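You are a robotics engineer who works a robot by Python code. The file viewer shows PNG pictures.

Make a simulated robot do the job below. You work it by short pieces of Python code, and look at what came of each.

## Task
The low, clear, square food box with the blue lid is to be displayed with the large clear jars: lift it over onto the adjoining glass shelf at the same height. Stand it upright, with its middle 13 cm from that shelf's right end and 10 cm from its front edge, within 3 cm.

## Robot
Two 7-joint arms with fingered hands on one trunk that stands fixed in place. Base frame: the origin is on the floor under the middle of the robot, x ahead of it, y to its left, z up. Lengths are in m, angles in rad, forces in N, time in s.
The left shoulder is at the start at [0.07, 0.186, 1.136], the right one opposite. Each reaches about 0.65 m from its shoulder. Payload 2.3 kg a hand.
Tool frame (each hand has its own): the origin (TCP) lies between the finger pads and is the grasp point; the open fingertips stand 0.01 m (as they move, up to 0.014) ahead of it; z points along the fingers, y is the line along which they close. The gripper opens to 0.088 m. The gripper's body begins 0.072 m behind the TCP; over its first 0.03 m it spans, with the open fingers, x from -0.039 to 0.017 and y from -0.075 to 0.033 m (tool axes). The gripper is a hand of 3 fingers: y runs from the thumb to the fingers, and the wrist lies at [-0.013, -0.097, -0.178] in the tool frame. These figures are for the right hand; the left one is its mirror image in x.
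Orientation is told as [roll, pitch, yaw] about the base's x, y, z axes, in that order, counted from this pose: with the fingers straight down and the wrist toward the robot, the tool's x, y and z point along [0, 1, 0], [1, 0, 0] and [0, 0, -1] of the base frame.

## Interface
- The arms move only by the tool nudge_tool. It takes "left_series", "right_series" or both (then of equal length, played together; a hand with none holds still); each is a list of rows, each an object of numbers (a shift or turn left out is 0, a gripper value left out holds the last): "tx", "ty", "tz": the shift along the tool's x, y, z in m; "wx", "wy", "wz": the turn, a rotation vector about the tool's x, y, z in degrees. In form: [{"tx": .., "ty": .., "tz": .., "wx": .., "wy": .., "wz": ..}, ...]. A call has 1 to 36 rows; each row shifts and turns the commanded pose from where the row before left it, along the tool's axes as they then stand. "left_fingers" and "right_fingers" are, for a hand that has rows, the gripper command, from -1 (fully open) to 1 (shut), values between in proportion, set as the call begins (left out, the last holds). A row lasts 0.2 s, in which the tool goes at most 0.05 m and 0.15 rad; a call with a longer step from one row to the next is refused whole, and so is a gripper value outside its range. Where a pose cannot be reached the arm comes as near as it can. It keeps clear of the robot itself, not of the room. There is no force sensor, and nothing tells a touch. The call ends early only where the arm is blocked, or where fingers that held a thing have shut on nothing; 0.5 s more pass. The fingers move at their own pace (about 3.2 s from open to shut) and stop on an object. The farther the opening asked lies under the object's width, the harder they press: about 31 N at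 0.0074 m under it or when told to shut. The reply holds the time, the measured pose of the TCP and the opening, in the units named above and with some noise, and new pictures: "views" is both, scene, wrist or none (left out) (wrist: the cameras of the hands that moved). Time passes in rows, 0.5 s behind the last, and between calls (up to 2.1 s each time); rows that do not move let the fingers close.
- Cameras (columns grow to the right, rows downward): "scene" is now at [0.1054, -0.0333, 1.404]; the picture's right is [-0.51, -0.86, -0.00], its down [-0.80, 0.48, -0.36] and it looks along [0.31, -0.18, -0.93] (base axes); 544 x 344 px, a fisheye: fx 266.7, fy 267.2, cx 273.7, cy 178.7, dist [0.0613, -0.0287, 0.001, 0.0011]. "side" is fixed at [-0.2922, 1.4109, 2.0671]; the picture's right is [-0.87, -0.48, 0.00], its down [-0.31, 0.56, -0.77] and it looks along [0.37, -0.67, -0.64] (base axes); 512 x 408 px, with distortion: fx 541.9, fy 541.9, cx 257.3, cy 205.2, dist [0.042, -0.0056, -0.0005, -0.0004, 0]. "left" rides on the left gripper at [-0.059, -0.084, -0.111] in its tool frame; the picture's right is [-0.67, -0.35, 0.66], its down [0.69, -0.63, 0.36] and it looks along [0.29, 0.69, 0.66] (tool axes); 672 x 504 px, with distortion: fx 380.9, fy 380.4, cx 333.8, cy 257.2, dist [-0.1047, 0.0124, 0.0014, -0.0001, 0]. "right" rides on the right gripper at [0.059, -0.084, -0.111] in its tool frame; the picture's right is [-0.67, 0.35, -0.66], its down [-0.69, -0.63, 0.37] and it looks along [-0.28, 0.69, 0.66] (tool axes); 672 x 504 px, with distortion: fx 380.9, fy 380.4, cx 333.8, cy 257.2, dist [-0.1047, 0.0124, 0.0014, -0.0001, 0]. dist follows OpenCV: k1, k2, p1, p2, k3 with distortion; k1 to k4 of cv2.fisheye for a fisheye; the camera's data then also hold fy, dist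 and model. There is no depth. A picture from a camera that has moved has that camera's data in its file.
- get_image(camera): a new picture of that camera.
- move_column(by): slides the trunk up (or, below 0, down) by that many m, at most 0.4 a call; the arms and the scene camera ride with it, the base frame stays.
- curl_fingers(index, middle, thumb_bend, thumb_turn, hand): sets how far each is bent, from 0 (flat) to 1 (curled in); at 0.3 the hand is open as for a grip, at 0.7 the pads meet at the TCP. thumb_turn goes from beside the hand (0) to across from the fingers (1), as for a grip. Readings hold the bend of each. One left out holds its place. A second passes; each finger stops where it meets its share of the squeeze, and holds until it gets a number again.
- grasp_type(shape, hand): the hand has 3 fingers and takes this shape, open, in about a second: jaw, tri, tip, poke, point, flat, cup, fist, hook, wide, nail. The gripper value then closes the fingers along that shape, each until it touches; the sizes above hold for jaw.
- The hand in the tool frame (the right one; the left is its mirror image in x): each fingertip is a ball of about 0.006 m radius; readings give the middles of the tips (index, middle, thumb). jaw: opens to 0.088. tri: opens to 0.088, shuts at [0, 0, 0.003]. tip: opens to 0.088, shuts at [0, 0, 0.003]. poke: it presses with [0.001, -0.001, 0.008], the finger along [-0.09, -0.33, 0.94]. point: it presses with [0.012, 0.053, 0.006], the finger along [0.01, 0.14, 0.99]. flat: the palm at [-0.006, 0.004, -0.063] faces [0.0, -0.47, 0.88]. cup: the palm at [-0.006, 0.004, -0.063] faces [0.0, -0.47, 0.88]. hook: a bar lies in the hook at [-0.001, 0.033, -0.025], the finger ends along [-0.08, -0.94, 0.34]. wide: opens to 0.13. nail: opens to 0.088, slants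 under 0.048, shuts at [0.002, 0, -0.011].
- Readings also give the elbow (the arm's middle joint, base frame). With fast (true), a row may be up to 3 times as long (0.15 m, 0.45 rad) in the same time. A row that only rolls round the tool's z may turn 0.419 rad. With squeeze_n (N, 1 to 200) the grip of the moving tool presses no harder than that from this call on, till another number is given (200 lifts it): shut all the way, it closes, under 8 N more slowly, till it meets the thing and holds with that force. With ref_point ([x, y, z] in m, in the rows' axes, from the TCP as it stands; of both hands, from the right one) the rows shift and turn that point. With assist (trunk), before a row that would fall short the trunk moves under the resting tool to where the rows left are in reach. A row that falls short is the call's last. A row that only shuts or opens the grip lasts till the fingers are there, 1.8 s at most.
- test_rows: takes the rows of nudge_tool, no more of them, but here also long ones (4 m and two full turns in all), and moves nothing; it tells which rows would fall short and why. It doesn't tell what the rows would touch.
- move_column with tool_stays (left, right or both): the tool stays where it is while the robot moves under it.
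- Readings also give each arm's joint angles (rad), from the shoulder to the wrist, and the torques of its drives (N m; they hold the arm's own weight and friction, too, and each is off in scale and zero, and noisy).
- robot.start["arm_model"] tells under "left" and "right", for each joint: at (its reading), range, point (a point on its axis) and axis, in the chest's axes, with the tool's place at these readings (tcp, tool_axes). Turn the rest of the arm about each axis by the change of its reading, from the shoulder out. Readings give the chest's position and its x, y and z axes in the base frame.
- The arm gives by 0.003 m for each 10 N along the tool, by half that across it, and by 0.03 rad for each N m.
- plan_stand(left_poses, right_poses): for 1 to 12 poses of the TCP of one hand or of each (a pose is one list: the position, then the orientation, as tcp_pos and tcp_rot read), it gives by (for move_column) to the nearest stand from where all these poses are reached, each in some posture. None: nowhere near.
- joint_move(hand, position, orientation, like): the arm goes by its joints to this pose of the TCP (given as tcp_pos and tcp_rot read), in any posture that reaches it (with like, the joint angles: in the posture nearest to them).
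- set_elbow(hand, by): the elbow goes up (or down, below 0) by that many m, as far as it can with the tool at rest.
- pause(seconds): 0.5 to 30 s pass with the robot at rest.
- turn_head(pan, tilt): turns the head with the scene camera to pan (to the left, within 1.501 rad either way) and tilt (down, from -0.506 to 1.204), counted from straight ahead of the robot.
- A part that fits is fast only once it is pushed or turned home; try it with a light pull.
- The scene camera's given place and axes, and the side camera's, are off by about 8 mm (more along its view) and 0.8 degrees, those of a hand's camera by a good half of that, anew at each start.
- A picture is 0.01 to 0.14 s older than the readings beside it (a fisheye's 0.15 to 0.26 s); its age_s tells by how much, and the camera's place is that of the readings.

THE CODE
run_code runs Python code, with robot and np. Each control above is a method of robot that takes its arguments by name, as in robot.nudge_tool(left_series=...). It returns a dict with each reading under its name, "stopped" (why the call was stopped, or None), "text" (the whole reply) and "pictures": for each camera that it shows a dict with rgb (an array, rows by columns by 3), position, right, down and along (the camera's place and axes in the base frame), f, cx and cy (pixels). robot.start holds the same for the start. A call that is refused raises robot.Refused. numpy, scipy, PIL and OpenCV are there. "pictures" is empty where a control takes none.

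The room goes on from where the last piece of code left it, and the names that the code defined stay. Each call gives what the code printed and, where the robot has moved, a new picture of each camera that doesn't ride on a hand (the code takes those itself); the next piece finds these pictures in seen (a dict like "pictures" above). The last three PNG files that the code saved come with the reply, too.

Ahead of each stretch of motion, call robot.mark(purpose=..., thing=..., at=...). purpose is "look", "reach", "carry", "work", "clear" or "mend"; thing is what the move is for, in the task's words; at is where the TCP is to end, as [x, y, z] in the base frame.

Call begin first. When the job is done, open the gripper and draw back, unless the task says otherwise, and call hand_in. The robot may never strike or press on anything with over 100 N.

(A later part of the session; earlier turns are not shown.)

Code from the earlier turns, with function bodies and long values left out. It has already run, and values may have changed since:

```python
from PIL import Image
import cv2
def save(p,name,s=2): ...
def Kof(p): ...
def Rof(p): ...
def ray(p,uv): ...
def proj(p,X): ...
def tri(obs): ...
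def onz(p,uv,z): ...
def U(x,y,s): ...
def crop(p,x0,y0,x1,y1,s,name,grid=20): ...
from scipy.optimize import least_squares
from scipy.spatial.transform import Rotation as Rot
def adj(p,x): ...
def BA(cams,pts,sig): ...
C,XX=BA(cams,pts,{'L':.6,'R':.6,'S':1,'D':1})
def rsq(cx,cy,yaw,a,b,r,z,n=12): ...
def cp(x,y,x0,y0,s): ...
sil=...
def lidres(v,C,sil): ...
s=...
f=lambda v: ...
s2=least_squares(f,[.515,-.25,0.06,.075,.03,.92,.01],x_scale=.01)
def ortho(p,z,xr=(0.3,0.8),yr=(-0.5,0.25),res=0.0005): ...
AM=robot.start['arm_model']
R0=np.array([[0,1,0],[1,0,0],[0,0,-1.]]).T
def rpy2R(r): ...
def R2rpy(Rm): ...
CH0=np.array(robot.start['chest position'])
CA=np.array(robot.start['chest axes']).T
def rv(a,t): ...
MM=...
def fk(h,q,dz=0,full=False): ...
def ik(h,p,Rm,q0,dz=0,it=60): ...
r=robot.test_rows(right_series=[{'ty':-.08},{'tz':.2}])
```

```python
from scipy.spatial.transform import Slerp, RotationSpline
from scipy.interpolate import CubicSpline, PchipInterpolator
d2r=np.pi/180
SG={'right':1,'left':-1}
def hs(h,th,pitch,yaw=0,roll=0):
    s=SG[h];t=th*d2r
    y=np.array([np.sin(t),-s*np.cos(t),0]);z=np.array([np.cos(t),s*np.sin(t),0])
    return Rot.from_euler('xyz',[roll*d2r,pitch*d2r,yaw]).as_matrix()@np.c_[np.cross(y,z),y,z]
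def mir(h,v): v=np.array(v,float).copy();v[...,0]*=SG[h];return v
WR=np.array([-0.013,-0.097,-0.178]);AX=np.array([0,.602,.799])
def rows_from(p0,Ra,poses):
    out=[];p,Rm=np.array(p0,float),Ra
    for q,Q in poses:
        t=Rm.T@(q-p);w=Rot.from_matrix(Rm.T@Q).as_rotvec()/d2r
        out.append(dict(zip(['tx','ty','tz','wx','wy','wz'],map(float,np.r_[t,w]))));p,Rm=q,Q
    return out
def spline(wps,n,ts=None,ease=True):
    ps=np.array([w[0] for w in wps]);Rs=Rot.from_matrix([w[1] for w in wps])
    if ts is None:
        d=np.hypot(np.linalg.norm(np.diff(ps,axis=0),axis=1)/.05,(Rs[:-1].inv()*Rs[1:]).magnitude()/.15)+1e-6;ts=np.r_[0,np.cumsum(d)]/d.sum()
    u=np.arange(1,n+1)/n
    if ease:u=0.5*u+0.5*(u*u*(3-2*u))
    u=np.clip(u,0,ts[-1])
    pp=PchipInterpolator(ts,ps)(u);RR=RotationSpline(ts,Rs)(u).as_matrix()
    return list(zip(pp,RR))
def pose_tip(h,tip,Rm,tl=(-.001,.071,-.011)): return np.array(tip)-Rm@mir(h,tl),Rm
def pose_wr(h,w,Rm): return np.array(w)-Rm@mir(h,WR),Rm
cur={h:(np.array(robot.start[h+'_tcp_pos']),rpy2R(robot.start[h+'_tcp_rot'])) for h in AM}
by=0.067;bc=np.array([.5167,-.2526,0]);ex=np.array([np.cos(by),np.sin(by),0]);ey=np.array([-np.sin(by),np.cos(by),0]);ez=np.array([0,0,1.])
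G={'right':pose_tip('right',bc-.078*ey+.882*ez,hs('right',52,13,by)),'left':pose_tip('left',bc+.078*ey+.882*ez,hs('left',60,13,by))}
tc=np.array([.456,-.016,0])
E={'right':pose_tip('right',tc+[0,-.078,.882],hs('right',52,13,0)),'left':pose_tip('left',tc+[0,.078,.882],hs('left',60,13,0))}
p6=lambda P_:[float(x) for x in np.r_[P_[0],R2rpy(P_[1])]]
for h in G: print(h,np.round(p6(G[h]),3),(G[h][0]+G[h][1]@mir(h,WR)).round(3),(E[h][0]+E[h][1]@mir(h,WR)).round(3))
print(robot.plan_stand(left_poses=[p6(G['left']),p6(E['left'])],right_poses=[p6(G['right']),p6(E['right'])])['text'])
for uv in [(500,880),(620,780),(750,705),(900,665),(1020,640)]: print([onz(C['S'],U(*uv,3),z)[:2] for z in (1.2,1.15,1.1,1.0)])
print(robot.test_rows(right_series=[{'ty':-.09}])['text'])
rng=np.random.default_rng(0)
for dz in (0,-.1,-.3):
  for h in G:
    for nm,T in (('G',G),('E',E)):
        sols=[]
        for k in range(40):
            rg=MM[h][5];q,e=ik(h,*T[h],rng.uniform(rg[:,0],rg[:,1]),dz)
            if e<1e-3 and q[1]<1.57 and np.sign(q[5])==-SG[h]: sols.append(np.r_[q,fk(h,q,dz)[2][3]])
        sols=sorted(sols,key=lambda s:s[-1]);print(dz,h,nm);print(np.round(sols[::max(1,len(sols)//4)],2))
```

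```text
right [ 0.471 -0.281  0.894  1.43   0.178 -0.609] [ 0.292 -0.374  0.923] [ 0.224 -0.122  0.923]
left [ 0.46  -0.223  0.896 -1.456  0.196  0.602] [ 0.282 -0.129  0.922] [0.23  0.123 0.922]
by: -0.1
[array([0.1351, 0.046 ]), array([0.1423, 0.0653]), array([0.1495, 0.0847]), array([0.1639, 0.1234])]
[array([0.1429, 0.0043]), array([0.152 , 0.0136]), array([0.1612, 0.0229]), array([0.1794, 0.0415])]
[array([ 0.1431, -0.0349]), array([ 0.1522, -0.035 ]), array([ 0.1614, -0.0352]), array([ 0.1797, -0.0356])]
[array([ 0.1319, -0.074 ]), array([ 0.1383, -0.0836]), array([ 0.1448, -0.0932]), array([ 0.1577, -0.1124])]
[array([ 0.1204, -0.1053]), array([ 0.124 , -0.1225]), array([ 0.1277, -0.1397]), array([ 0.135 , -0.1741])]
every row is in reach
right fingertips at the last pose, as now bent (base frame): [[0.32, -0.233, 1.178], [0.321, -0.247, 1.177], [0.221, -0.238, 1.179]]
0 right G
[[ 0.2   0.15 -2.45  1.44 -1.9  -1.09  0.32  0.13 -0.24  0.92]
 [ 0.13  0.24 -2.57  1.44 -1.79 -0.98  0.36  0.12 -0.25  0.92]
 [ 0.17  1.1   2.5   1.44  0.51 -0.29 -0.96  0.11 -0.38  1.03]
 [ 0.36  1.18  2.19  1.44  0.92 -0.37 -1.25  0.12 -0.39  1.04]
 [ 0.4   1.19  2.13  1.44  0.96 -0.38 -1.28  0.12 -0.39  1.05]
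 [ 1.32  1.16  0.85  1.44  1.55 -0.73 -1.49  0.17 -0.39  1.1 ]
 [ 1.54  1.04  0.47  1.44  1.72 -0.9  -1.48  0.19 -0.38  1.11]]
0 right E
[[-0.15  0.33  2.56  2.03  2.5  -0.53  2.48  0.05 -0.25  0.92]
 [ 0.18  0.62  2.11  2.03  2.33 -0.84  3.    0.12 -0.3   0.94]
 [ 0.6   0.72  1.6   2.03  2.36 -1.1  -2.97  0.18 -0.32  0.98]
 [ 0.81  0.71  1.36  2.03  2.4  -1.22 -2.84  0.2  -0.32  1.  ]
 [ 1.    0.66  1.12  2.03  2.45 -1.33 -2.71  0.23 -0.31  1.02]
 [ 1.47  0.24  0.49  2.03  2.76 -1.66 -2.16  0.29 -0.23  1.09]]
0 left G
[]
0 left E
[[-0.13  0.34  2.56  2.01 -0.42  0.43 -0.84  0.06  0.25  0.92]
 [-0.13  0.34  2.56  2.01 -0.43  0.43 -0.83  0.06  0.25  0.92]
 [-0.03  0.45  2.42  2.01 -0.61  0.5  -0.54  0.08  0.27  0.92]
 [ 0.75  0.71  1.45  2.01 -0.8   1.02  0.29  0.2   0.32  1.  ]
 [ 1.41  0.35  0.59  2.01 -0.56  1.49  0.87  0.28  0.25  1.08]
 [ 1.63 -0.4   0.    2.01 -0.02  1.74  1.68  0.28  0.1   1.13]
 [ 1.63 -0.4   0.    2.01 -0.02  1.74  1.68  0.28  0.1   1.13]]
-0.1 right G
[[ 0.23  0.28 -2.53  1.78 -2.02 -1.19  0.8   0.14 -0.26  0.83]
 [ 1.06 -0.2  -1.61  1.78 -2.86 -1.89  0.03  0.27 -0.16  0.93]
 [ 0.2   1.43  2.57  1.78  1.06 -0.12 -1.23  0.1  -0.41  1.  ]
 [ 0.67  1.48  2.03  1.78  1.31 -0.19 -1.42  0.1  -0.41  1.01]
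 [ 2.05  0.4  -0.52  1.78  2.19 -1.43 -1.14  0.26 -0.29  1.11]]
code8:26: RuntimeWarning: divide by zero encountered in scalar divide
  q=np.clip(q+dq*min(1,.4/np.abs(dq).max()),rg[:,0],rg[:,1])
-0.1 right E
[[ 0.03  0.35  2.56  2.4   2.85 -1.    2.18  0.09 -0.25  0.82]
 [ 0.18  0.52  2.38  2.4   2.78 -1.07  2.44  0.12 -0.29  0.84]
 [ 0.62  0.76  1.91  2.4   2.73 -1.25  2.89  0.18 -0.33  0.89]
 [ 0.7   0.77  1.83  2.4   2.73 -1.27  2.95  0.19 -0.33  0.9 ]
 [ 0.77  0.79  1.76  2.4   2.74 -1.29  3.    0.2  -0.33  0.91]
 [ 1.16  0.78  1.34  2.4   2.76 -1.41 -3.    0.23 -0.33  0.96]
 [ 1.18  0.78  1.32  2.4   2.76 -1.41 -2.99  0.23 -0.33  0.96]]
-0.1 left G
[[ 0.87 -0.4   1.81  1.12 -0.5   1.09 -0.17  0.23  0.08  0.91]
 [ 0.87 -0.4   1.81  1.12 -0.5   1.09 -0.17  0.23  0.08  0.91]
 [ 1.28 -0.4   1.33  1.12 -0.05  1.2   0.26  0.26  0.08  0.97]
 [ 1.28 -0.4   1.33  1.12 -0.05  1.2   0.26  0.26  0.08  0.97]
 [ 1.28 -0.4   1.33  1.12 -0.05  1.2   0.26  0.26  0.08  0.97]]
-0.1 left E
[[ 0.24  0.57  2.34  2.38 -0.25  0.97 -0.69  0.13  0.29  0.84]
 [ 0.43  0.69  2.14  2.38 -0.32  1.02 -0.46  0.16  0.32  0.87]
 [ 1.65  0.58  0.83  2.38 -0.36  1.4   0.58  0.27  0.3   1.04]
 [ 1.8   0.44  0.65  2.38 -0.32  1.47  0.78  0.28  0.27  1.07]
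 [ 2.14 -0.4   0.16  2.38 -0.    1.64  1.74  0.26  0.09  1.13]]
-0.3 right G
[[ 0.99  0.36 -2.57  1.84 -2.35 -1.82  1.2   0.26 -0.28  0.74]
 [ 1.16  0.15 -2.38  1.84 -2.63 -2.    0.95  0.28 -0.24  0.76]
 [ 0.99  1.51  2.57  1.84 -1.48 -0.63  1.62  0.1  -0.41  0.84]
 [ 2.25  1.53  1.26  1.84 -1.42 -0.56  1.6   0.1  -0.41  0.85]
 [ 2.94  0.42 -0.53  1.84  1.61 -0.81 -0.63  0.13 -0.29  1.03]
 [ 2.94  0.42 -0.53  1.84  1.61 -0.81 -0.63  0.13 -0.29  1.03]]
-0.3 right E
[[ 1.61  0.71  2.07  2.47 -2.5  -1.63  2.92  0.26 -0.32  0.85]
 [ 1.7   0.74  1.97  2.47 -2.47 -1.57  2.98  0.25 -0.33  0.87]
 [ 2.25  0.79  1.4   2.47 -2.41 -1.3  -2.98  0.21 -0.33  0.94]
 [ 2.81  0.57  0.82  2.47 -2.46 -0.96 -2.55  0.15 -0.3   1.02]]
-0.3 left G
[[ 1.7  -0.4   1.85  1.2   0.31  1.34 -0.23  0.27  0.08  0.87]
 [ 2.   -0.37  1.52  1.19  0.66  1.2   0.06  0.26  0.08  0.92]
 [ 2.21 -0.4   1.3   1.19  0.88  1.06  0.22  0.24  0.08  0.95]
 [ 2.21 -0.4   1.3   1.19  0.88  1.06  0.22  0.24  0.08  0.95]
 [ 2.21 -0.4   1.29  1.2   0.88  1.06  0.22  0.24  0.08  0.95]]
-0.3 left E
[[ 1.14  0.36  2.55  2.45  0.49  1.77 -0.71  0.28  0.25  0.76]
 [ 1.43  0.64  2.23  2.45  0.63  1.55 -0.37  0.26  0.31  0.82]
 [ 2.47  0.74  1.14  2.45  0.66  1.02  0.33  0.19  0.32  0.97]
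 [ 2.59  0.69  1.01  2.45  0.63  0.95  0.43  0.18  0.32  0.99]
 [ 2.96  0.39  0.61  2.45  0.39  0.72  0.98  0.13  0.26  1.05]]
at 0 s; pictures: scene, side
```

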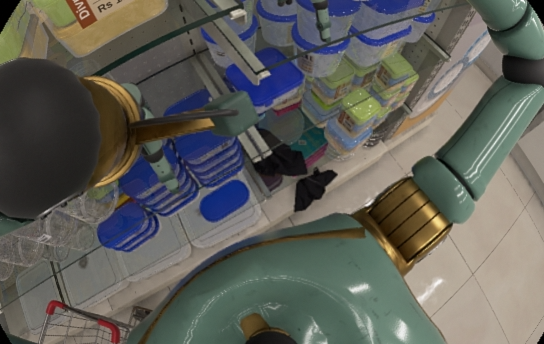

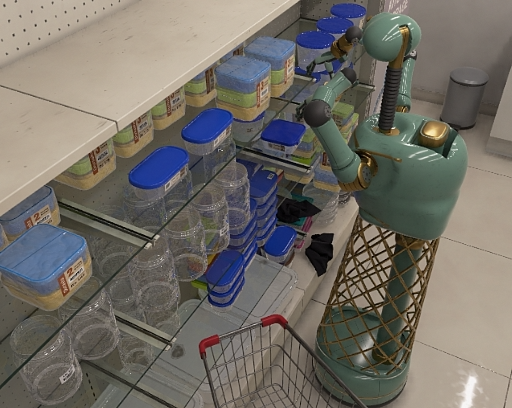

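```python
Z={}
for h in AM:
    p,Rm,ps,As=fk(h,np.zeros(7));inv=lambda v:(v-CH0)@CA
    Z[h]=dict(S=inv(ps[1]),E=inv(ps[3]),W=inv(ps[5]),T=inv(p),R=CA.T@Rm,A=As@CA)
    z=Z[h];z['wl']=z['R'].T@(z['W']-z['T'])
    z['q4']=np.linspace(.22,2.7,400);z['d']=np.array([np.linalg.norm(z['E']+rv(z['A'][3],t)@(z['W']-z['E'])-z['S']) for t in z['q4']])
    print(h,z['wl'],z['d'][[0,-1]],np.interp(2.513,z['q4'],z['d']))
def wrap(a): return (a+np.pi)%(2*np.pi)-np.pi
def aik(h,p,Rm,q3,dz,sb=0,wb=1):
    z=Z[h];s=-SG[h]
    w=CA.T@(p+Rm@z['wl']-CH0-[0,0,dz])-z['S'];d=np.linalg.norm(w)
    if d>z['d'][0] or d<z['d'][-1]:return None
    q4=np.interp(-d,-z['d'],z['q4'])
    v=rv([0,0,s],q3)@(z['E']+rv([0,1,0],q4)@(z['W']-z['E'])-z['S'])
    r=np.hypot(v[1],v[2])
    if abs(w[1])>r:return None
    ph=np.arctan2(s*v[1],-v[2]);a=np.arcsin(s*w[1]/r)
    q2=wrap((a if sb==0 else np.pi-a)-ph)
    v2=rv([s,0,0],q2)@v
    q1=wrap(np.arctan2(w[0],-w[2])-np.arctan2(v2[0],-v2[2])-.9)+.9
    R4=rv([0,-1,0],q1)@rv([s,0,0],q2)@rv([0,0,s],q3)@rv([0,1,0],q4)
    M=R4.T@CA.T@Rm@z['R'].T
    b=np.arccos(np.clip(M[2,2],-1,1));a=np.arctan2(M[1,2],M[0,2]);c=np.arctan2(M[2,1],-M[2,0])
    if wb>0:a,b,c=wrap(a+np.pi),-b,wrap(c+np.pi)
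    return np.array([q1,q2,q3,q4,s*a,-b,s*c])
def allsol(h,T,dz,wbs=(1,-1),n=27,lim=0):
    rg=MM[h][5];o=[]
    for wb in wbs:
      for sb in(0,1):
        for q3 in np.linspace(-2.55,2.55,n):
            q=aik(h,*T,q3,dz,sb,wb)
            if q is None:continue
            m=min((q-rg[:,0]).min(),(rg[:,1]-q).min())
            if m>lim:o.append(np.r_[q,m,fk(h,q,dz)[2][3]])
    return np.array(o)
np.set_printoptions(linewidth=160,suppress=True)
print(aik('right',*cur['right'],.866,0,0,-1),aik('left',*cur['left'],1.597,0,0,1),aik('right',*cur['right'],.866,0,1,-1),aik('left',*cur['left'],1.597,0,1,1))
def gp(h,th,pi,ro=0,c=bc,yaw=by,out=.078,back=0,z=.882):
    e1=np.array([np.cos(yaw),np.sin(yaw),0]);e2=np.array([-np.sin(yaw),np.cos(yaw),0])
    return pose_tip(h,c-SG[h]*out*e2-back*e1+z*ez,hs(h,th,pi,yaw,ro))
for dz in(-.06,):
  for nm,T in (('pre',gp('right',45,20,back=.08,out=.09)),('G',gp('right',45,20)),('mid',gp('right',45,20,c=(bc*.7+tc*.3))),('E',gp('right',45,20,c=tc,yaw=0))):
    print(dz,nm);print(allsol('right',T,dz,n=18).round(2))
```

```text
left [ 0.01262305 -0.09674615 -0.1777812 ] [0.44225403 0.14231056] 0.1805590700787533
right [-0.0127926  -0.09687191 -0.17777666] [0.44241728 0.1423892 ] 0.18065064575549755
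[ 2.95906836  0.99327529  0.866       1.85182306 -1.21681369 -1.42321189  0.69384059] [ 2.62472436  0.29929585  1.597       1.92207842  1.98828403  1.57233281 -1.51308168] [-1.25822867 -2.65661162  0.866       1.85182306  1.74099805 -2.16261416 -1.20755264] [-0.45901405 -1.6245764   1.597       1.92207842 -1.7555105   1.97332265  2.6992992 ]
-0.06 pre
[[-0.35  0.51 -2.55  2.09  1.2   0.84 -2.04  0.02  0.02 -0.31  0.89]
 [ 0.08  0.05 -2.25  2.09  1.    1.43 -2.37  0.32  0.1  -0.22  0.85]
 [ 0.44 -0.16 -1.95  2.09  0.76  1.78 -2.65  0.23  0.17 -0.17  0.87]
 [ 0.78 -0.24 -1.65  2.09  0.47  1.99 -2.97  0.01  0.23 -0.15  0.92]
 [ 1.84  0.21 -0.75  2.09 -0.74  1.8   2.01  0.21  0.29 -0.25  1.12]
 [ 1.85  1.82  0.75  2.09 -0.87  0.18  0.62  0.42  0.04 -0.41  1.05]
 [ 1.47  1.75  1.05  2.09 -1.08  0.27  0.9   0.42  0.05 -0.42  1.07]
 [ 1.13  1.73  1.35  2.09 -1.14  0.33  1.    0.42  0.05 -0.42  1.08]
 [ 0.79  1.72  1.65  2.09 -1.18  0.38  1.06  0.42  0.06 -0.42  1.09]
 [ 0.45  1.74  1.95  2.09 -1.2   0.44  1.12  0.42  0.07 -0.42  1.1 ]
 [ 0.09  1.78  2.25  2.09 -1.21  0.51  1.18  0.32  0.08 -0.41  1.11]
 [-0.33  1.9   2.55  2.09 -1.21  0.68  1.29  0.02  0.11 -0.41  1.13]
 [-1.05  1.24 -2.55  2.09 -0.2   0.11 -0.11  0.02  0.02 -0.41  1.03]
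 [-0.35  0.51 -2.55  2.09 -1.94 -0.84  1.1   0.02  0.02 -0.31  0.89]
 [ 0.08  0.05 -2.25  2.09 -2.14 -1.43  0.78  0.32  0.1  -0.22  0.85]
 [ 0.44 -0.16 -1.95  2.09 -2.38 -1.78  0.49  0.23  0.17 -0.17  0.87]
 [ 0.78 -0.24 -1.65  2.09 -2.67 -1.99  0.17  0.01  0.23 -0.15  0.92]
 [ 1.84  0.21 -0.75  2.09  2.4  -1.8  -1.13  0.21  0.29 -0.25  1.12]
 [ 1.85  1.82  0.75  2.09  2.28 -0.18 -2.52  0.42  0.04 -0.41  1.05]
 [ 1.47  1.75  1.05  2.09  2.06 -0.27 -2.25  0.42  0.05 -0.42  1.07]
 [ 1.13  1.73  1.35  2.09  2.   -0.33 -2.15  0.42  0.05 -0.42  1.08]
 [ 0.79  1.72  1.65  2.09  1.97 -0.38 -2.08  0.42  0.06 -0.42  1.09]
 [ 0.45  1.74  1.95  2.09  1.94 -0.44 -2.02  0.42  0.07 -0.42  1.1 ]
 [ 0.09  1.78  2.25  2.09  1.93 -0.51 -1.96  0.32  0.08 -0.41  1.11]
 [-0.33  1.9   2.55  2.09  1.93 -0.68 -1.85  0.02  0.11 -0.41  1.13]]
-0.06 G
[[ 0.23  0.16 -2.55  1.84  0.85  1.19 -2.26  0.02  0.14 -0.24  0.86]
 [ 0.47 -0.1  -2.25  1.84  0.65  1.46 -2.55  0.3   0.19 -0.18  0.88]
 [ 0.73 -0.26 -1.95  1.84  0.44  1.62 -2.83  0.14  0.23 -0.15  0.91]
 [ 1.27 -0.3  -1.35  1.84 -0.02  1.74  2.9   0.1   0.28 -0.14  1.  ]
 [ 1.53 -0.2  -1.05  1.84 -0.27  1.7   2.61  0.2   0.3  -0.16  1.06]
 [ 1.79 -0.   -0.75  1.84 -0.53  1.56  2.29  0.4   0.3  -0.2   1.11]
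 [ 2.01  0.33 -0.45  1.84 -0.78  1.29  1.95  0.67  0.27 -0.27  1.15]
 [ 2.17  0.75 -0.15  1.84 -0.96  0.93  1.6   0.67  0.22 -0.34  1.15]
 [ 2.17  1.1   0.15  1.84 -1.    0.61  1.3   0.67  0.17 -0.39  1.12]
 [ 2.02  1.28  0.45  1.84 -0.93  0.44  1.06  0.67  0.15 -0.4   1.09]
 [ 1.79  1.37  0.75  1.84 -0.85  0.35  0.89  0.67  0.13 -0.41  1.07]
 [ 1.54  1.4   1.05  1.84 -0.76  0.31  0.76  0.67  0.13 -0.41  1.06]
 [ 1.27  1.42  1.35  1.84 -0.67  0.28  0.63  0.67  0.12 -0.41  1.05]
 [ 1.    1.42  1.65  1.84 -0.57  0.25  0.49  0.67  0.12 -0.41  1.05]
 [ 0.74  1.41  1.95  1.84 -0.44  0.23  0.33  0.62  0.11 -0.41  1.04]
 [ 0.48  1.39  2.25  1.84 -0.25  0.21  0.09  0.32  0.11 -0.41  1.03]
 [ 0.23  1.33  2.55  1.84  0.09  0.2  -0.31  0.02  0.1  -0.41  1.02]
 [ 0.23  0.16 -2.55  1.84 -2.29 -1.19  0.88  0.02  0.14 -0.24  0.86]
 [ 0.47 -0.1  -2.25  1.84 -2.49 -1.46  0.59  0.3   0.19 -0.18  0.88]
 [ 0.73 -0.26 -1.95  1.84 -2.71 -1.62  0.31  0.14  0.23 -0.15  0.91]
 [ 1.79 -0.   -0.75  1.84  2.61 -1.56 -0.86  0.25  0.3  -0.2   1.11]
 [ 2.01  0.33 -0.45  1.84  2.36 -1.29 -1.2   0.5   0.27 -0.27  1.15]
 [ 2.17  0.75 -0.15  1.84  2.19 -0.93 -1.54  0.67  0.22 -0.34  1.15]
 [ 2.17  1.1   0.15  1.84  2.15 -0.61 -1.84  0.67  0.17 -0.39  1.12]
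 [ 2.02  1.28  0.45  1.84  2.21 -0.44 -2.08  0.65  0.15 -0.4   1.09]
 [ 1.79  1.37  0.75  1.84  2.29 -0.35 -2.25  0.57  0.13 -0.41  1.07]
 [ 1.54  1.4   1.05  1.84  2.38 -0.31 -2.39  0.48  0.13 -0.41  1.06]
 [ 1.27  1.42  1.35  1.84  2.47 -0.28 -2.51  0.39  0.12 -0.41  1.05]
 [ 1.    1.42  1.65  1.84  2.57 -0.25 -2.65  0.29  0.12 -0.41  1.05]
 [ 0.74  1.41  1.95  1.84  2.7  -0.23 -2.81  0.16  0.11 -0.41  1.04]]
-0.06 mid
[[ 0.2  -0.21 -2.55  2.11  0.6   1.29 -2.33  0.02  0.13 -0.15  0.86]
 [ 1.74 -0.36 -0.75  2.11 -0.25  1.64  2.37  0.04  0.29 -0.12  1.1 ]
 [ 1.96 -0.05 -0.45  2.11 -0.46  1.5   1.98  0.35  0.29 -0.19  1.14]
 [ 2.11  0.42 -0.15  2.11 -0.62  1.22  1.52  0.41  0.26 -0.28  1.16]
 [ 2.11  0.87  0.15  2.11 -0.65  0.93  1.08  0.41  0.21 -0.36  1.13]
 [ 1.97  1.13  0.45  2.11 -0.58  0.76  0.76  0.41  0.18 -0.39  1.1 ]
 [ 1.75  1.25  0.75  2.11 -0.5   0.68  0.56  0.41  0.16 -0.4   1.08]
 [ 1.5   1.31  1.05  2.11 -0.43  0.63  0.41  0.41  0.15 -0.4   1.06]
 [ 1.24  1.33  1.35  2.11 -0.37  0.6   0.3   0.41  0.14 -0.4   1.05]
 [ 0.97  1.34  1.65  2.11 -0.31  0.58  0.18  0.41  0.13 -0.4   1.04]
 [ 0.7   1.32  1.95  2.11 -0.24  0.56  0.06  0.41  0.13 -0.4   1.02]
 [ 0.45  1.28  2.25  2.11 -0.15  0.54 -0.1   0.32  0.12 -0.4   1.01]
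 [ 0.21  1.2   2.55  2.11 -0.01  0.53 -0.33  0.02  0.11 -0.4   0.99]
 [ 0.2  -0.21 -2.55  2.11 -2.54 -1.29  0.81  0.02  0.13 -0.15  0.86]
 [ 1.96 -0.05 -0.45  2.11  2.69 -1.5  -1.16  0.18  0.29 -0.19  1.14]
 [ 2.11  0.42 -0.15  2.11  2.52 -1.22 -1.62  0.34  0.26 -0.28  1.16]
 [ 2.11  0.87  0.15  2.11  2.5  -0.93 -2.06  0.37  0.21 -0.36  1.13]
 [ 1.97  1.13  0.45  2.11  2.57 -0.76 -2.38  0.3   0.18 -0.39  1.1 ]
 [ 1.75  1.25  0.75  2.11  2.64 -0.68 -2.58  0.22  0.16 -0.4   1.08]
 [ 1.5   1.31  1.05  2.11  2.71 -0.63 -2.73  0.15  0.15 -0.4   1.06]
 [ 1.24  1.33  1.35  2.11  2.77 -0.6  -2.85  0.09  0.14 -0.4   1.05]
 [ 0.97  1.34  1.65  2.11  2.83 -0.58 -2.96  0.03  0.13 -0.4   1.04]]
-0.06 E
[[ 1.97 -0.08  0.45  2.3   0.22  1.58  1.29  0.22  0.29 -0.16  1.15]
 [ 1.7   0.32  0.75  2.3   0.01  1.64  0.78  0.22  0.29 -0.24  1.09]
 [ 1.42  0.53  1.05  2.3  -0.14  1.61  0.42  0.22  0.27 -0.28  1.03]
 [ 1.13  0.62  1.35  2.3  -0.25  1.56  0.15  0.22  0.25 -0.3   0.99]
 [ 0.84  0.64  1.65  2.3  -0.33  1.49 -0.09  0.22  0.22 -0.3   0.95]
 [ 0.55  0.59  1.95  2.3  -0.39  1.39 -0.33  0.22  0.18 -0.3   0.91]
 [ 0.26  0.44  2.25  2.3  -0.43  1.27 -0.62  0.22  0.14 -0.27  0.87]
 [-0.01  0.15  2.55  2.3  -0.43  1.09 -1.04  0.02  0.09 -0.21  0.85]
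 [ 0.55  0.59  1.95  2.3   2.75 -1.39  2.81  0.11  0.18 -0.3   0.91]
 [ 0.26  0.44  2.25  2.3   2.71 -1.27  2.52  0.15  0.14 -0.27  0.87]
 [-0.01  0.15  2.55  2.3   2.72 -1.09  2.1   0.02  0.09 -0.21  0.85]]
at 0 s; pictures: none, as the robot has not moved
```

```python
def hand_sph(h,tip=(.05,.002),thumb=(0,-.05,.001)):
    s=[[*WR,.04]]
    for t,r in((.05,.036),(.08,.034),(.11,.028),(.14,.026),(.165,.022)): s.append([*(WR+AX*t+[.008*(t>.1),0,0]),r])
    for x in(.01,-.011):
        for u in(0,.5,1): s.append([x,.036+(tip[0]-.036)*u+.008*(u==.5),-.055+(tip[1]+.055)*u,.014-.006*u])
    s.append([-.003,.01,-.075,.022])
    for u in(0,.33,.66,1): s.append([*(np.array([0,-.03,-.08])*(1-u)+u*np.array(thumb)),.02-.012*u])
    s.append([.063,-.094,-.121,.028]);s.append([.03,-.08,-.13,.02])
    s=np.array(s);return mir(h,s[:,:3]),s[:,3]
BOX=[([.343,-.78,1.104],[.76,-.15,1.114]),([.343,-.175,1.075],[.76,-.149,1.11]),([.343,-.147,1.22],[.76,.75,1.23]),([.343,-.148,1.19],[.76,-.122,1.225]),
([.38,-.147,1.22],[.76,.75,1.45]),([.37,-.78,1.11],[.76,-.34,1.35]),([.343,-.78,.8],[.76,.75,.851]),([.44,-.7,.85],[.6,-.52,1.08])]
CYL=[(.533,-.436,.066,1.09),(.69,-.24,.066,1.09),(.468,.256,.059,1.06),(.596,.13,.059,1.06),(.468,.39,.059,1.06)]
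def sdbox(X,lo,hi):
    d=np.maximum(np.array(lo)-X,X-np.array(hi));return np.linalg.norm(np.maximum(d,0),axis=1)+np.minimum(d.max(1),0)
def sdroom(X,box=bc):
    o=[sdbox(X,*b) for b in BOX]
    for x,y,r,t in CYL:
        d=np.c_[np.hypot(X[:,0]-x,X[:,1]-y)-r,X[:,2]-t];o.append(np.linalg.norm(np.maximum(d,0),axis=1)+np.minimum(d.max(1),0))
    if box is not None:o.append(sdbox(X,box+[-.075,-.08,.85],box+[.075,.08,.918]))
    return np.min(o,0)
def sdchest(X): return sdbox(X,[-.05,-.03,.98],[.06,.03,1.13])-.11
HS={h:hand_sph(h) for h in AM}
def body(h,q,dz=0):
    p,Rm,ps,_=fk(h,q,dz);X=[p+HS[h][0]@Rm.T,[ps[3]+(ps[5]-ps[3])*u for u in(0,.33,.66)]]
    return np.vstack(X),np.r_[HS[h][1],.045,.038,.035],p,Rm
def opt(h,q0,q1,T,N=12,mg=.028):
    rg=MM[h][5]
    def res(v):
        Q=np.vstack([q0,v.reshape(N,7)]);r=[np.diff(Q,axis=0).ravel()*.6,np.diff(Q,2,axis=0).ravel()*1.5];B=[body(h,q) for q in Q]
        for i in range(1,N+1):
            X,rr,p,Rm=B[i];r+=[(p-B[i-1][2])*10,Rot.from_matrix(Rm@B[i-1][3].T).as_rotvec()*2]
            r+=[np.minimum(sdroom(X)-rr-mg,0)*60,np.minimum(sdchest(X)-rr-.02,0)*40]
        r+=[(p-T[0])*300,Rot.from_matrix(Rm@T[1].T).as_rotvec()*60];return np.concatenate(r)
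    v0=np.linspace(q0,q1,N+1)[1:];lo=np.tile(rg[:,0]+.03,N);hi=np.tile(rg[:,1]-.03,N)
    s=least_squares(res,np.clip(v0.ravel(),lo+1e-3,hi-1e-3),bounds=(lo,hi),max_nfev=25)
    return np.vstack([q0,s.x.reshape(N,7)])
TH={'right':48,'left':68};PI={'right':20,'left':20}
PRE={'right':gp('right',48,20,back=.10,out=.095,z=.897),'left':gp('left',68,20,back=.05,out=.145,z=.897)}
G={h:gp(h,TH[h],PI[h]) for h in AM};E={h:gp(h,TH[h],PI[h],c=tc,yaw=0) for h in AM}
for h in AM:
    for nm,T in(('pre',PRE),('G',G),('E',E)):print(h,nm);print(allsol(h,T[h],0,wbs=(1,),n=12).round(2))
```

```text
left pre
[[ 1.6  -0.34  0.7   1.67  0.08  1.32  1.04  0.06  0.28  0.1   1.12]
 [ 1.17 -0.02  1.16  1.67 -0.25  1.27  0.45  0.38  0.28  0.16  1.04]
 [ 0.73  0.06  1.62  1.67 -0.47  1.1  -0.04  0.46  0.22  0.18  0.97]
 [ 0.29 -0.07  2.09  1.67 -0.59  0.84 -0.56  0.33  0.15  0.15  0.92]]
left G
[[ 1.13 -0.34  1.16  0.98 -0.19  0.9   0.5   0.06  0.25  0.09  1.04]
 [ 0.84 -0.3   1.62  0.98 -0.48  0.8   0.13  0.1   0.23  0.1   1.  ]
 [ 0.56 -0.38  2.09  0.98 -0.73  0.63 -0.25  0.03  0.19  0.08  0.97]]
left E
[[ 1.7   0.13  0.23  2.08 -0.53  1.45  1.34  0.43  0.3   0.21  1.14]
 [ 1.45  0.61  0.7   2.08 -0.69  1.12  0.85  0.43  0.26  0.3   1.09]
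 [ 1.09  0.81  1.16  2.08 -0.69  0.88  0.51  0.43  0.22  0.34  1.05]
 [ 0.71  0.86  1.62  2.08 -0.61  0.71  0.2   0.43  0.18  0.34  1.01]
 [ 0.32  0.78  2.09  2.08 -0.42  0.57 -0.23  0.43  0.14  0.33  0.97]
 [-0.02  0.52  2.55  2.08  0.08  0.49 -1.03  0.02  0.09  0.29  0.93]]
right pre
[[-0.45  0.49 -2.55  1.93  1.49  0.76 -2.4   0.02  0.   -0.31  0.95]
 [ 0.09 -0.02 -2.09  1.93  1.08  1.52 -2.64  0.36  0.1  -0.2   0.91]
 [ 1.62  0.32 -0.7   1.93 -0.74  1.89  1.97  0.12  0.28 -0.27  1.13]
 [ 1.63  1.71  0.7   1.93 -1.71  0.42  1.46  0.58  0.05 -0.42  1.12]
 [ 1.1   1.66  1.16  1.93 -1.64  0.5   1.44  0.58  0.07 -0.42  1.13]
 [ 0.6   1.65  1.62  1.93 -1.61  0.55  1.43  0.58  0.07 -0.42  1.13]
 [ 0.1   1.67  2.09  1.93 -1.57  0.6   1.43  0.48  0.08 -0.42  1.14]
 [-0.44  1.73  2.55  1.93 -1.51  0.7   1.43  0.02  0.1  -0.41  1.15]
 [ 2.83  1.43 -0.7   1.93 -1.53  0.66  1.43  0.14  0.09 -0.42  1.15]]
right G
[[ 0.16  0.18 -2.55  1.61  1.04  1.05 -2.52  0.02  0.12 -0.24  0.92]
 [ 0.48 -0.12 -2.09  1.61  0.71  1.42 -2.84  0.16  0.19 -0.18  0.94]
 [ 1.22 -0.17 -1.16  1.61 -0.03  1.69  2.7   0.23  0.28 -0.17  1.05]
 [ 1.55  0.09 -0.7   1.61 -0.47  1.57  2.26  0.43  0.3  -0.22  1.11]
 [ 1.78  0.53 -0.23  1.61 -0.89  1.23  1.84  0.78  0.26 -0.31  1.16]
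 [ 1.79  0.96  0.23  1.61 -1.18  0.82  1.57  0.91  0.21 -0.37  1.14]
 [ 1.56  1.19  0.7   1.61 -1.31  0.57  1.43  0.91  0.17 -0.39  1.12]
 [ 1.22  1.27  1.16  1.61 -1.39  0.42  1.36  0.91  0.15 -0.4   1.1 ]
 [ 0.85  1.29  1.62  1.61 -1.44  0.3   1.32  0.91  0.13 -0.4   1.08]
 [ 0.49  1.26  2.09  1.61 -1.51  0.19  1.27  0.48  0.12 -0.4   1.06]
 [ 0.17  1.15  2.55  1.61 -1.78  0.02  1.4   0.02  0.11 -0.39  1.04]]
right E
[[ 1.75 -0.24  0.23  2.11  0.12  1.61  1.49  0.16  0.29 -0.13  1.15]
 [ 1.46  0.35  0.7   2.11 -0.25  1.56  0.79  0.4   0.29 -0.25  1.1 ]
 [ 1.08  0.61  1.16  2.11 -0.44  1.41  0.36  0.4   0.24 -0.3   1.03]
 [ 0.68  0.67  1.62  2.11 -0.53  1.24  0.03  0.4   0.19 -0.31  0.99]
 [ 0.27  0.58  2.09  2.11 -0.57  1.05 -0.31  0.4   0.13 -0.29  0.94]
 [-0.1   0.26  2.55  2.11 -0.48  0.79 -0.85  0.02  0.07 -0.23  0.91]]
at 0 s; pictures: none, as the robot has not moved
```

```python
import time
TL={'right':(-.001,.071,-.011),'left':(-.002,.05,.002)}
def gp(h,th=None,pi=None,ro=0,c=None,yaw=None,out=.078,back=0,z=.882):
    th=TH[h] if th is None else th;pi=PI[h] if pi is None else pi;c=bc if c is None else c;yaw=by if yaw is None else yaw
    e1=np.array([np.cos(yaw),np.sin(yaw),0]);e2=np.array([-np.sin(yaw),np.cos(yaw),0])
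    return pose_tip(h,c-SG[h]*out*e2-back*e1+z*ez,hs(h,th,pi,yaw,ro),TL[h])
TH={'right':46,'left':80}
PRE={'right':gp('right',back=.10,out=.095,z=.897),'left':gp('left',back=.04,out=.135,z=.905)}
G={h:gp(h) for h in AM};E={h:gp(h,c=tc,yaw=0) for h in AM}
for nm,T in(('pre',PRE),('G',G),('E',E)):print(nm);print(allsol('left',T['left'],0,wbs=(1,),n=12).round(2))
QQ={}
t=time.time()
for h in AM:
    q0=aik(h,*cur[h],robot.start[h+'_joint angles'][2],0,0,-SG[h]);q1=aik(h,*PRE[h],1.3 if h=='left' else 1.0,0,0,1)
    QQ[h]=opt(h,q0,q1,PRE[h],N=9)
    print(h,time.time()-t)
    for q in QQ[h]:
        X,rr,p,Rm=body(h,q);print(q.round(2),p.round(3),X[0].round(3),R2rpy(Rm).round(2),(sdroom(X)-rr).min().round(3),(sdchest(X)-rr).min().round(3))
```

```text
pre
[[ 1.57 -0.07  0.7   1.67 -0.34  1.06  1.11  0.33  0.3   0.16  1.12]
 [ 1.22  0.19  1.16  1.67 -0.44  0.88  0.58  0.6   0.28  0.21  1.05]
 [ 0.84  0.26  1.62  1.67 -0.41  0.71  0.06  0.66  0.24  0.22  0.99]
 [ 0.46  0.15  2.09  1.67 -0.22  0.58 -0.61  0.48  0.18  0.2   0.94]
 [ 0.13 -0.17  2.55  1.67  0.17  0.56 -1.56  0.02  0.12  0.14  0.92]]
G
[[ 1.39 -0.29  0.7   1.1  -0.34  0.77  1.18  0.12  0.28  0.11  1.08]
 [ 1.15 -0.11  1.16  1.1  -0.49  0.64  0.74  0.29  0.27  0.14  1.04]
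 [ 0.88 -0.06  1.62  1.1  -0.54  0.49  0.24  0.34  0.25  0.15  0.99]
 [ 0.61 -0.14  2.09  1.1  -0.39  0.34 -0.44  0.26  0.21  0.13  0.96]
 [ 0.39 -0.34  2.55  1.1   0.11  0.29 -1.49  0.02  0.17  0.1   0.95]]
E
[[ 1.68 -0.13 -0.23  1.86 -0.71  1.62  1.88  0.27  0.3   0.16  1.14]
 [ 1.67  0.42  0.23  1.86 -1.05  1.16  1.5   0.65  0.28  0.27  1.14]
 [ 1.45  0.78  0.7   1.86 -1.21  0.77  1.28  0.65  0.24  0.34  1.1 ]
 [ 1.13  0.94  1.16  1.86 -1.28  0.5   1.12  0.65  0.2   0.36  1.06]
 [ 0.78  0.97  1.62  1.86 -1.27  0.28  0.95  0.65  0.17  0.36  1.03]
 [ 0.43  0.91  2.09  1.86 -0.69  0.08  0.21  0.48  0.14  0.35  1.  ]
 [ 0.12  0.71  2.55  1.86  1.25  0.26 -1.95  0.02  0.11  0.33  0.96]]
left 5.110386848449707
[ 2.62  0.3   1.6   1.92  1.99  1.57 -1.51] [0.278 0.006 1.168] [0.181 0.019 1.346] [-0.  0.  0.] 0.015 0.054
[ 2.47  0.32  1.61  2.08  1.84  1.45 -1.27] [ 0.286 -0.011  1.128] [0.191 0.025 1.305] [-0.15  0.02  0.03] 0.027 0.052
[ 2.32  0.36  1.58  2.18  1.63  1.35 -1.06] [ 0.304 -0.027  1.102] [0.209 0.035 1.27 ] [-0.32  0.04  0.08] 0.034 0.055
[ 2.16  0.4   1.54  2.24  1.39  1.26 -0.88] [ 0.324 -0.042  1.077] [0.228 0.044 1.234] [-0.5   0.08  0.12] 0.048 0.048
[ 1.98  0.42  1.49  2.26  1.11  1.18 -0.7 ] [ 0.344 -0.057  1.052] [0.246 0.05  1.194] [-0.67  0.12  0.15] 0.028 0.048
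[ 1.78  0.43  1.44  2.23  0.81  1.1  -0.54] [ 0.363 -0.074  1.026] [0.262 0.051 1.15 ] [-0.84  0.17  0.18] 0.028 0.054
[ 1.58  0.42  1.4   2.16  0.51  1.03 -0.37] [ 0.381 -0.09   1.   ] [0.274 0.048 1.103] [-1.01  0.22  0.2 ] 0.056 0.065
[ 1.38  0.38  1.39  2.04  0.19  0.95 -0.18] [ 0.397 -0.106  0.974] [0.282 0.041 1.053] [-1.18  0.26  0.23] 0.077 0.072
[ 1.17  0.33  1.4   1.87 -0.12  0.86  0.02] [ 0.412 -0.12   0.949] [0.287 0.031 1.003] [-1.35  0.3   0.24] 0.056 0.077
[ 0.98  0.26  1.46  1.67 -0.44  0.77  0.25] [ 0.422 -0.13   0.924] [0.289 0.02  0.955] [-1.51  0.34  0.25] 0.036 0.08
right 10.400625467300415
[ 2.96  0.99  0.87  1.85 -1.22 -1.42  0.69] [ 0.36  -0.238  1.18 ] [ 0.263 -0.251  1.358] [0. 0. 0.] 0.056 0.167
[ 2.93  1.3   1.07  2.03 -1.19 -1.64  0.83] [ 0.305 -0.244  1.158] [ 0.221 -0.285  1.338] [ 0.17  0.08 -0.02] 0.028 0.149
[ 2.88  1.6   1.24  2.2  -1.14 -1.8   0.93] [ 0.259 -0.253  1.127] [ 0.184 -0.316  1.305] [ 0.31  0.14 -0.04] 0.026 0.136
[ 2.76  1.85  1.33  2.3  -1.18 -1.8   0.98] [ 0.25  -0.259  1.094] [ 0.171 -0.34   1.262] [ 0.46  0.17 -0.13] 0.027 0.136
[ 2.59  2.02  1.33  2.34 -1.28 -1.66  0.98] [ 0.262 -0.263  1.061] [ 0.174 -0.356  1.218] [ 0.6   0.21 -0.23] 0.027 0.146
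[ 2.4   2.11  1.24  2.31 -1.4  -1.39  0.98] [ 0.29  -0.268  1.029] [ 0.186 -0.369  1.172] [ 0.74  0.24 -0.33] 0.028 0.165
[ 2.22  2.13  1.12  2.27 -1.49 -1.03  1.  ] [ 0.321 -0.273  0.999] [ 0.196 -0.375  1.123] [ 0.88  0.24 -0.44] 0.047 0.184
[ 2.06  2.09  0.95  2.21 -1.55 -0.61  1.05] [ 0.347 -0.279  0.969] [ 0.201 -0.376  1.07 ] [ 1.03  0.24 -0.55] 0.056 0.201
[ 1.94  1.98  0.74  2.11 -1.58 -0.14  1.14] [ 0.367 -0.286  0.94 ] [ 0.2   -0.373  1.017] [ 1.18  0.24 -0.65] 0.027 0.212
[ 1.86  1.77  0.5   1.97 -1.58  0.36  1.28] [ 0.378 -0.3    0.913] [ 0.197 -0.373  0.967] [ 1.32  0.25 -0.73] 0.015 0.219
at 0 s; pictures: none, as the robot has not moved
```

```python
WP={h:[fk(h,q)[:2] for q in QQ[h][1:-1]]+[PRE[h]] for h in AM}
up=lambda T,d:(T[0]+[0,0,d],T[1])
def test(seq,start=None):
    start=start or cur
    r=robot.test_rows(**{h+'_series':rows_from(*start[h],seq[h]) for h in seq});print(r['text']);return r
SEQ={h:WP[h]+[gp(h,out=.088),G[h],up(G[h],.025),up(E[h],.025),E[h]] for h in AM}
for h in AM: test({h:SEQ[h]})
test(SEQ);
```

```text
every row is in reach
left fingertips at the last pose, as now bent (base frame): [[0.457, 0.063, 0.89], [0.453, 0.062, 0.876], [0.363, 0.046, 0.918]]
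right hand would fall short: row 10, 11, 12, 13, 14 (row 10: joint 1 at its end (1 is at the shoulder); short by 0.021 m and 0.0 rad; another posture of the arm reaches the last pose; with assist the robot looks for a place from which the rows are in reach)
right fingertips at the last pose, as now bent (base frame): [[0.452, -0.069, 0.89], [0.448, -0.069, 0.877], [0.383, -0.001, 0.91]]
right hand would fall short: row 10, 11, 12, 13, 14 (row 10: joint 1 at its end (1 is at the shoulder); short by 0.021 m and 0.0 rad; another posture of the arm reaches the last pose; with assist the robot looks for a place from which the rows are in reach)
left fingertips at the last pose, as now bent (base frame): [[0.457, 0.063, 0.89], [0.453, 0.062, 0.876], [0.363, 0.046, 0.918]]
right fingertips at the last pose, as now bent (base frame): [[0.452, -0.069, 0.89], [0.448, -0.069, 0.877], [0.383, -0.001, 0.91]]
at 0 s; pictures: scene, side
```

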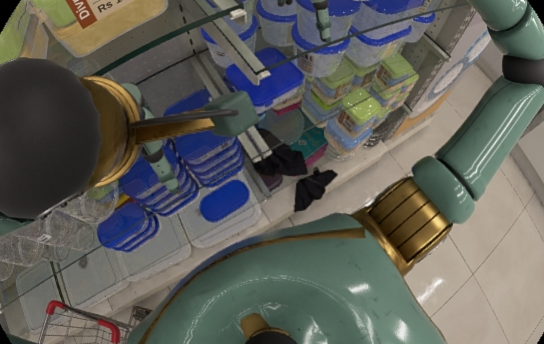

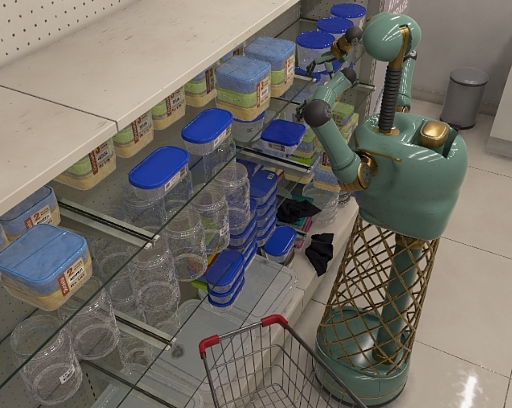

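```python
def simulate(h,seq,q0,T0,show=True):
    q=np.array(q0);prev=T0;out=[]
    for T in seq:
        n=8;sl=Slerp([0,1],Rot.from_matrix([prev[1],T[1]]))
        for u in np.arange(1,n+1)/n: q,e=ik(h,prev[0]*(1-u)+u*T[0],sl(u).as_matrix(),q,it=15)
        prev=T;out.append(q)
        if show:
            X,rr,p,Rm=body(h,q);print(q.round(2),round(e,3),p.round(3),'el',X[-3].round(2),(sdroom(X)-rr).min().round(3))
    return out
h='right';q0=QQ[h][0];simulate(h,SEQ[h],q0,cur[h])
rg0=MM[h][5].copy();cand={}
for lim in(1.55,1.35,1.15):
    MM[h][5][1,1]=lim
    pre=gp('right',th=30,back=.10,out=.10,z=.897)
    q1=aik(h,*pre,1.0,0,0,1);print(lim,q1.round(2))
    Q=opt(h,q0,q1,pre,N=9);MM[h][5][:]=rg0
    for q in Q:
        X,rr,p,Rm=body(h,q);print(q.round(2),p.round(3),X[0].round(3),R2rpy(Rm).round(2),(sdroom(X)-rr).min().round(3),(sdchest(X)-rr).min().round(3))
    seq=[fk(h,q)[:2] for q in Q[1:-1]]+[pre,gp(h,out=.088),G[h],up(G[h],.025),up(E[h],.025),E[h]];cand[lim]=seq
    simulate(h,seq,q0,cur[h]);test({h:seq})
```

```text
-1.14  0.08  0.73] [ 0.397 -0.181  0.969] [ 0.26  -0.316  1.036] [ 1.17  0.1  -0.3 ] 0.028 0.174
[ 2.1   1.52  0.34  2.15 -1.01  0.53  0.68] [ 0.418 -0.229  0.965] [ 0.238 -0.315  1.003] [ 1.32  0.06 -0.63] 0.025 0.184
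[ 1.88  1.47  0.28  2.15 -0.81  0.93  0.69] [ 0.394 -0.294  0.907] [ 0.2   -0.312  0.964] [ 1.27  0.17 -1.01] 0.009 0.165
[ 2.97  1.13  0.95  1.99 -1.06 -1.52  0.81] 0.0 [ 0.308 -0.212  1.16 ] el [ 0.1  -0.39  1.25] 0.028
[ 2.97  1.29  0.99  2.16 -0.93 -1.56  0.92] 0.0 [ 0.26  -0.193  1.133] el [ 0.1  -0.4   1.21] 0.026
[ 2.86  1.43  0.89  2.3  -0.96 -1.45  0.97] 0.0 [ 0.246 -0.176  1.08 ] el [ 0.1  -0.41  1.18] 0.027
[ 2.67  1.51  0.72  2.36 -1.09 -1.21  0.96] 0.0 [ 0.254 -0.155  1.022] el [ 0.1  -0.41  1.15] 0.026
[ 2.5   1.52  0.58  2.3  -1.2  -0.82  0.9 ] 0.0 [ 0.298 -0.142  0.99 ] el [ 0.1  -0.41  1.14] 0.026
[ 2.37  1.52  0.48  2.2  -1.22 -0.38  0.81] 0.0 [ 0.355 -0.153  0.974] el [ 0.1  -0.41  1.14] 0.028
[ 2.42  1.48  0.18  2.15 -1.28  0.13  0.89] 0.0 [ 0.397 -0.181  0.969] el [ 0.1  -0.41  1.14] 0.028
[ 2.29  1.45  0.11  2.15 -1.03  0.59  0.75] 0.0 [ 0.418 -0.229  0.965] el [ 0.11 -0.41  1.14] 0.025
[ 1.97  1.4   0.15  2.15 -0.8   0.98  0.75] 0.0 [ 0.395 -0.294  0.907] el [ 0.12 -0.41  1.13] 0.007
[ 1.72  1.08  0.4   1.6  -1.2   0.7   1.47] 0.0 [ 0.478 -0.286  0.898] el [ 0.19 -0.38  1.13] -0.031
[ 1.72  1.07  0.41  1.64 -1.14  0.72  1.41] 0.0 [ 0.478 -0.276  0.898] el [ 0.19 -0.38  1.13] -0.033
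[ 1.87  1.14  0.37  1.73 -1.12  0.63  1.35] 0.0 [ 0.478 -0.276  0.923] el [ 0.18 -0.39  1.15] -0.026
[ 1.5   0.39  0.78  2.19 -0.17  1.6   0.7 ] 0.0 [ 0.416 -0.037  0.923] el [ 0.29 -0.26  1.1 ] 0.012
[ 1.42  0.36  0.75  2.1  -0.22  1.59  0.74] 0.0 [ 0.416 -0.037  0.898] el [ 0.28 -0.25  1.09] 0.016
right hand would fall short: row 7, 10, 11, 12, 13, 14 (row 7: the arm can't take that pose from this posture; short by 0.007 m and 0.052 rad; another posture of the arm reaches the last pose; with assist the robot looks for a place from which the rows are in reach)
right fingertips at the last pose, as now bent (base frame): [[0.452, -0.069, 0.89], [0.448, -0.069, 0.877], [0.382, -0.001, 0.91]]
1.35 [ 1.22  1.53  1.    2.15 -0.79  0.87  0.62]
[ 2.96  0.99  0.87  1.85 -1.22 -1.42  0.69] [ 0.36  -0.238  1.18 ] [ 0.263 -0.251  1.358] [0. 0. 0.] 0.056 0.167
[ 2.92  1.05  0.96  1.86 -1.12 -1.48  0.78] [ 0.34  -0.219  1.18 ] [ 0.255 -0.257  1.361] [ 0.14  0.07 -0.  ] 0.051 0.167
[ 2.91  1.11  1.    1.9  -1.02 -1.49  0.87] [ 0.32  -0.201  1.178] [ 0.248 -0.264  1.357] [0.28 0.14 0.01] 0.038 0.159
[ 2.94  1.18  0.92  1.98 -0.95 -1.41  0.93] [ 0.31  -0.185  1.16 ] [ 0.249 -0.271  1.334] [0.43 0.21 0.03] 0.022 0.139
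[ 2.83  1.29  0.46  2.22 -1.   -1.17  0.95] [ 0.271 -0.174  1.019] [ 0.281 -0.276  1.195] [0.54 0.61 0.06] 0.022 0.106
[ 2.82  1.32  0.11  2.26 -1.1  -0.69  0.9 ] [ 0.3   -0.157  0.97 ] [ 0.275 -0.291  1.12 ] [0.77 0.51 0.02] 0.025 0.115
[ 2.8   1.32 -0.09  2.23 -1.12 -0.19  0.84] [ 0.351 -0.162  0.962] [ 0.264 -0.305  1.077] [ 0.96  0.29 -0.14] 0.028 0.156
[ 2.67  1.31 -0.16  2.21 -1.07  0.29  0.8 ] [ 0.394 -0.188  0.97 ] [ 0.251 -0.312  1.044] [ 1.14  0.12 -0.37] 0.027 0.171
[ 2.42  1.29 -0.1   2.19 -0.96  0.73  0.81] [ 0.417 -0.233  0.966] [ 0.235 -0.312  1.011] [ 1.28  0.07 -0.66] 0.025 0.183
[ 2.03  1.26  0.    2.15 -0.8   1.09  0.88] [ 0.394 -0.294  0.907] [ 0.2   -0.312  0.964] [ 1.27  0.17 -1.01] 0.009 0.165
[ 2.97  1.03  0.9   1.86 -1.1  -1.46  0.77] 0.0 [ 0.34  -0.219  1.18 ] el [ 0.11 -0.37  1.26] 0.051
[ 2.97  1.09  0.93  1.9  -1.   -1.47  0.85] 0.0 [ 0.32  -0.201  1.178] el [ 0.1  -0.38  1.25] 0.038
[ 2.95  1.18  0.91  1.98 -0.94 -1.4   0.93] 0.0 [ 0.31  -0.184  1.16 ] el [ 0.1  -0.39  1.24] 0.022
[ 2.67  1.35  0.66  2.22 -1.05 -1.24  0.99] 0.0 [ 0.271 -0.174  1.019] el [ 0.11 -0.41  1.18] 0.022
[ 2.5   1.49  0.53  2.26 -1.25 -0.86  1.  ] 0.0 [ 0.299 -0.157  0.97 ] el [ 0.1  -0.41  1.15] 0.025
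[ 2.42  1.58  0.44  2.23 -1.47 -0.46  1.08] 0.0 [ 0.351 -0.162  0.962] el [ 0.09 -0.42  1.13] 0.028
[ 2.61  1.74  0.17  2.21 -2.19 -0.23  1.7 ] 0.0 [ 0.394 -0.188  0.97 ] el [ 0.07 -0.41  1.09] 0.027
[ 2.7   2.23  0.21  2.19 -2.5  -0.39  1.74] 0.0 [ 0.417 -0.233  0.966] el [ 0.03 -0.37  1.  ] 0.025
[ 2.59  2.57  0.3   2.15 -2.82 -0.45  1.87] 0.0 [ 0.395 -0.294  0.907] el [-0.01 -0.32  0.96] 0.007
[ 2.97  2.32  0.04  1.73 -1.88 -0.32  1.14] 0.021 [ 0.459 -0.28   0.905] el [ 0.07 -0.35  0.98] -0.029
[ 2.97  2.27 -0.04  1.74 -2.14 -0.24  1.46] 0.03 [ 0.46  -0.279  0.901] el [ 0.07 -0.36  0.99] -0.03
[ 2.97  2.15 -0.06  1.8  -2.21 -0.24  1.65] 0.016 [ 0.461 -0.277  0.924] el [ 0.07 -0.38  1.01] -0.025
[ 2.97  2.57 -0.32  2.25 -2.86 -0.63  1.94] 0.076 [ 0.396 -0.083  0.924] el [ 0.06 -0.3   0.94] 0.031
[ 2.97  2.57 -0.46  2.14 -2.86 -0.71  2.04] 0.114 [ 0.368 -0.067  0.846] el [ 0.06 -0.3   0.94] -0.033
right hand would fall short: row 10, 11, 12, 13, 14 (row 10: joint 1 at its end (1 is at the shoulder); short by 0.018 m and 0.07 rad; another posture of the arm reaches the last pose; with assist the robot looks for a place from which the rows are in reach)
right fingertips at the last pose, as now bent (base frame): [[0.452, -0.069, 0.89], [0.448, -0.069, 0.877], [0.382, -0.001, 0.91]]
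1.15 [ 1.22  1.53  1.    2.15 -0.79  0.87  0.62]
[ 2.96  0.99  0.87  1.85 -1.22 -1.42  0.69] [ 0.36  -0.238  1.18 ] [ 0.263 -0.251  1.358] [0. 0. 0.] 0.056 0.167
[ 2.79  1.06  0.87  1.78 -1.06 -1.21  0.67] [ 0.384 -0.206  1.158] [ 0.299 -0.281  1.327] [0.33 0.04 0.06] 0.029 0.192
[ 2.67  1.12  0.84  1.77 -0.86 -0.95  0.59] [ 0.402 -0.171  1.151] [ 0.321 -0.299  1.287] [0.64 0.02 0.12] 0.017 0.207
[ 2.46  1.11  0.81  1.99 -0.52 -0.58  0.38] [ 0.374 -0.088  1.115] [ 0.328 -0.262  1.21 ] [0.96 0.03 0.29] 0.006 0.158
[ 2.32  1.11  0.89  2.11 -0.56 -0.29  0.26] [ 0.378 -0.057  1.11 ] [ 0.318 -0.237  1.183] [ 0.96 -0.17  0.3 ] 0.007 0.134
[ 1.94  1.12  0.69  2.15 -0.8   0.16  0.18] [ 0.388 -0.088  0.962] [ 0.296 -0.246  1.05 ] [ 0.91 -0.1   0.1 ] 0.021 0.122
[ 1.85  1.12  0.66  2.15 -0.9   0.49  0.3 ] [ 0.415 -0.106  0.963] [ 0.283 -0.249  1.023] [ 1.03 -0.2  -0.14] 0.026 0.127
[ 1.85  1.12  0.52  2.15 -0.92  0.79  0.47] [ 0.43  -0.146  0.963] [ 0.266 -0.259  1.001] [ 1.18 -0.17 -0.41] 0.028 0.141
[ 1.94  1.1   0.3   2.15 -0.86  1.03  0.72] [ 0.439 -0.203  0.962] [ 0.252 -0.277  0.989] [ 1.32 -0.05 -0.69] 0.027 0.162
[ 1.95  1.12 -0.02  2.13 -0.79  1.23  1.  ] [ 0.395 -0.294  0.904] [ 0.2   -0.311  0.958] [ 1.28  0.17 -1.01] 0.007 0.165
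[ 2.79  1.07  0.88  1.78 -1.07 -1.22  0.67] 0.0 [ 0.384 -0.206  1.158] el [ 0.13 -0.38  1.25] 0.029
[ 2.61  1.14  0.92  1.77 -0.9  -0.98  0.62] 0.0 [ 0.402 -0.171  1.151] el [ 0.14 -0.39  1.23] 0.017
[ 2.33  1.16  0.98  1.99 -0.66 -0.62  0.5 ] 0.0 [ 0.374 -0.088  1.115] el [ 0.16 -0.39  1.2 ] 0.006
[ 2.23  1.14  1.01  2.11 -0.72 -0.32  0.4 ] 0.0 [ 0.378 -0.057  1.11 ] el [ 0.17 -0.39  1.2 ] 0.007
[ 2.01  1.08  0.61  2.15 -0.95  0.19  0.36] 0.0 [ 0.388 -0.088  0.962] el [ 0.19 -0.38  1.17] 0.021
[ 1.89  1.1   0.61  2.15 -0.92  0.51  0.33] 0.0 [ 0.415 -0.106  0.963] el [ 0.19 -0.38  1.15] 0.026
[ 1.76  1.17  0.64  2.15 -0.91  0.74  0.41] 0.0 [ 0.43  -0.146  0.963] el [ 0.17 -0.39  1.14] 0.028
[ 1.7   1.28  0.65  2.15 -0.86  0.87  0.55] 0.0 [ 0.439 -0.203  0.962] el [ 0.15 -0.4   1.13] 0.027
[ 1.63  1.51  0.57  2.15 -0.8   0.9   0.65] 0.0 [ 0.395 -0.294  0.907] el [ 0.1  -0.41  1.12] 0.007
[ 1.55  1.19  0.7   1.6  -1.26  0.57  1.39] 0.0 [ 0.478 -0.286  0.898] el [ 0.17 -0.39  1.12] -0.031
[ 1.55  1.18  0.7   1.64 -1.19  0.58  1.32] 0.0 [ 0.478 -0.276  0.898] el [ 0.17 -0.39  1.12] -0.033
[ 1.67  1.26  0.69  1.73 -1.13  0.49  1.22] 0.0 [ 0.478 -0.276  0.923] el [ 0.15 -0.4   1.13] -0.026
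[ 1.39  0.47  0.91  2.19 -0.23  1.58  0.56] 0.0 [ 0.416 -0.037  0.923] el [ 0.28 -0.27  1.08] 0.025
[ 1.32  0.44  0.87  2.1  -0.29  1.55  0.61] 0.0 [ 0.416 -0.037  0.898] el [ 0.27 -0.27  1.07] 0.016
every row is in reach
right fingertips at the last pose, as now bent (base frame): [[0.452, -0.069, 0.89], [0.448, -0.069, 0.877], [0.382, 0.0, 0.91]]
at 0 s; pictures: scene, side
```

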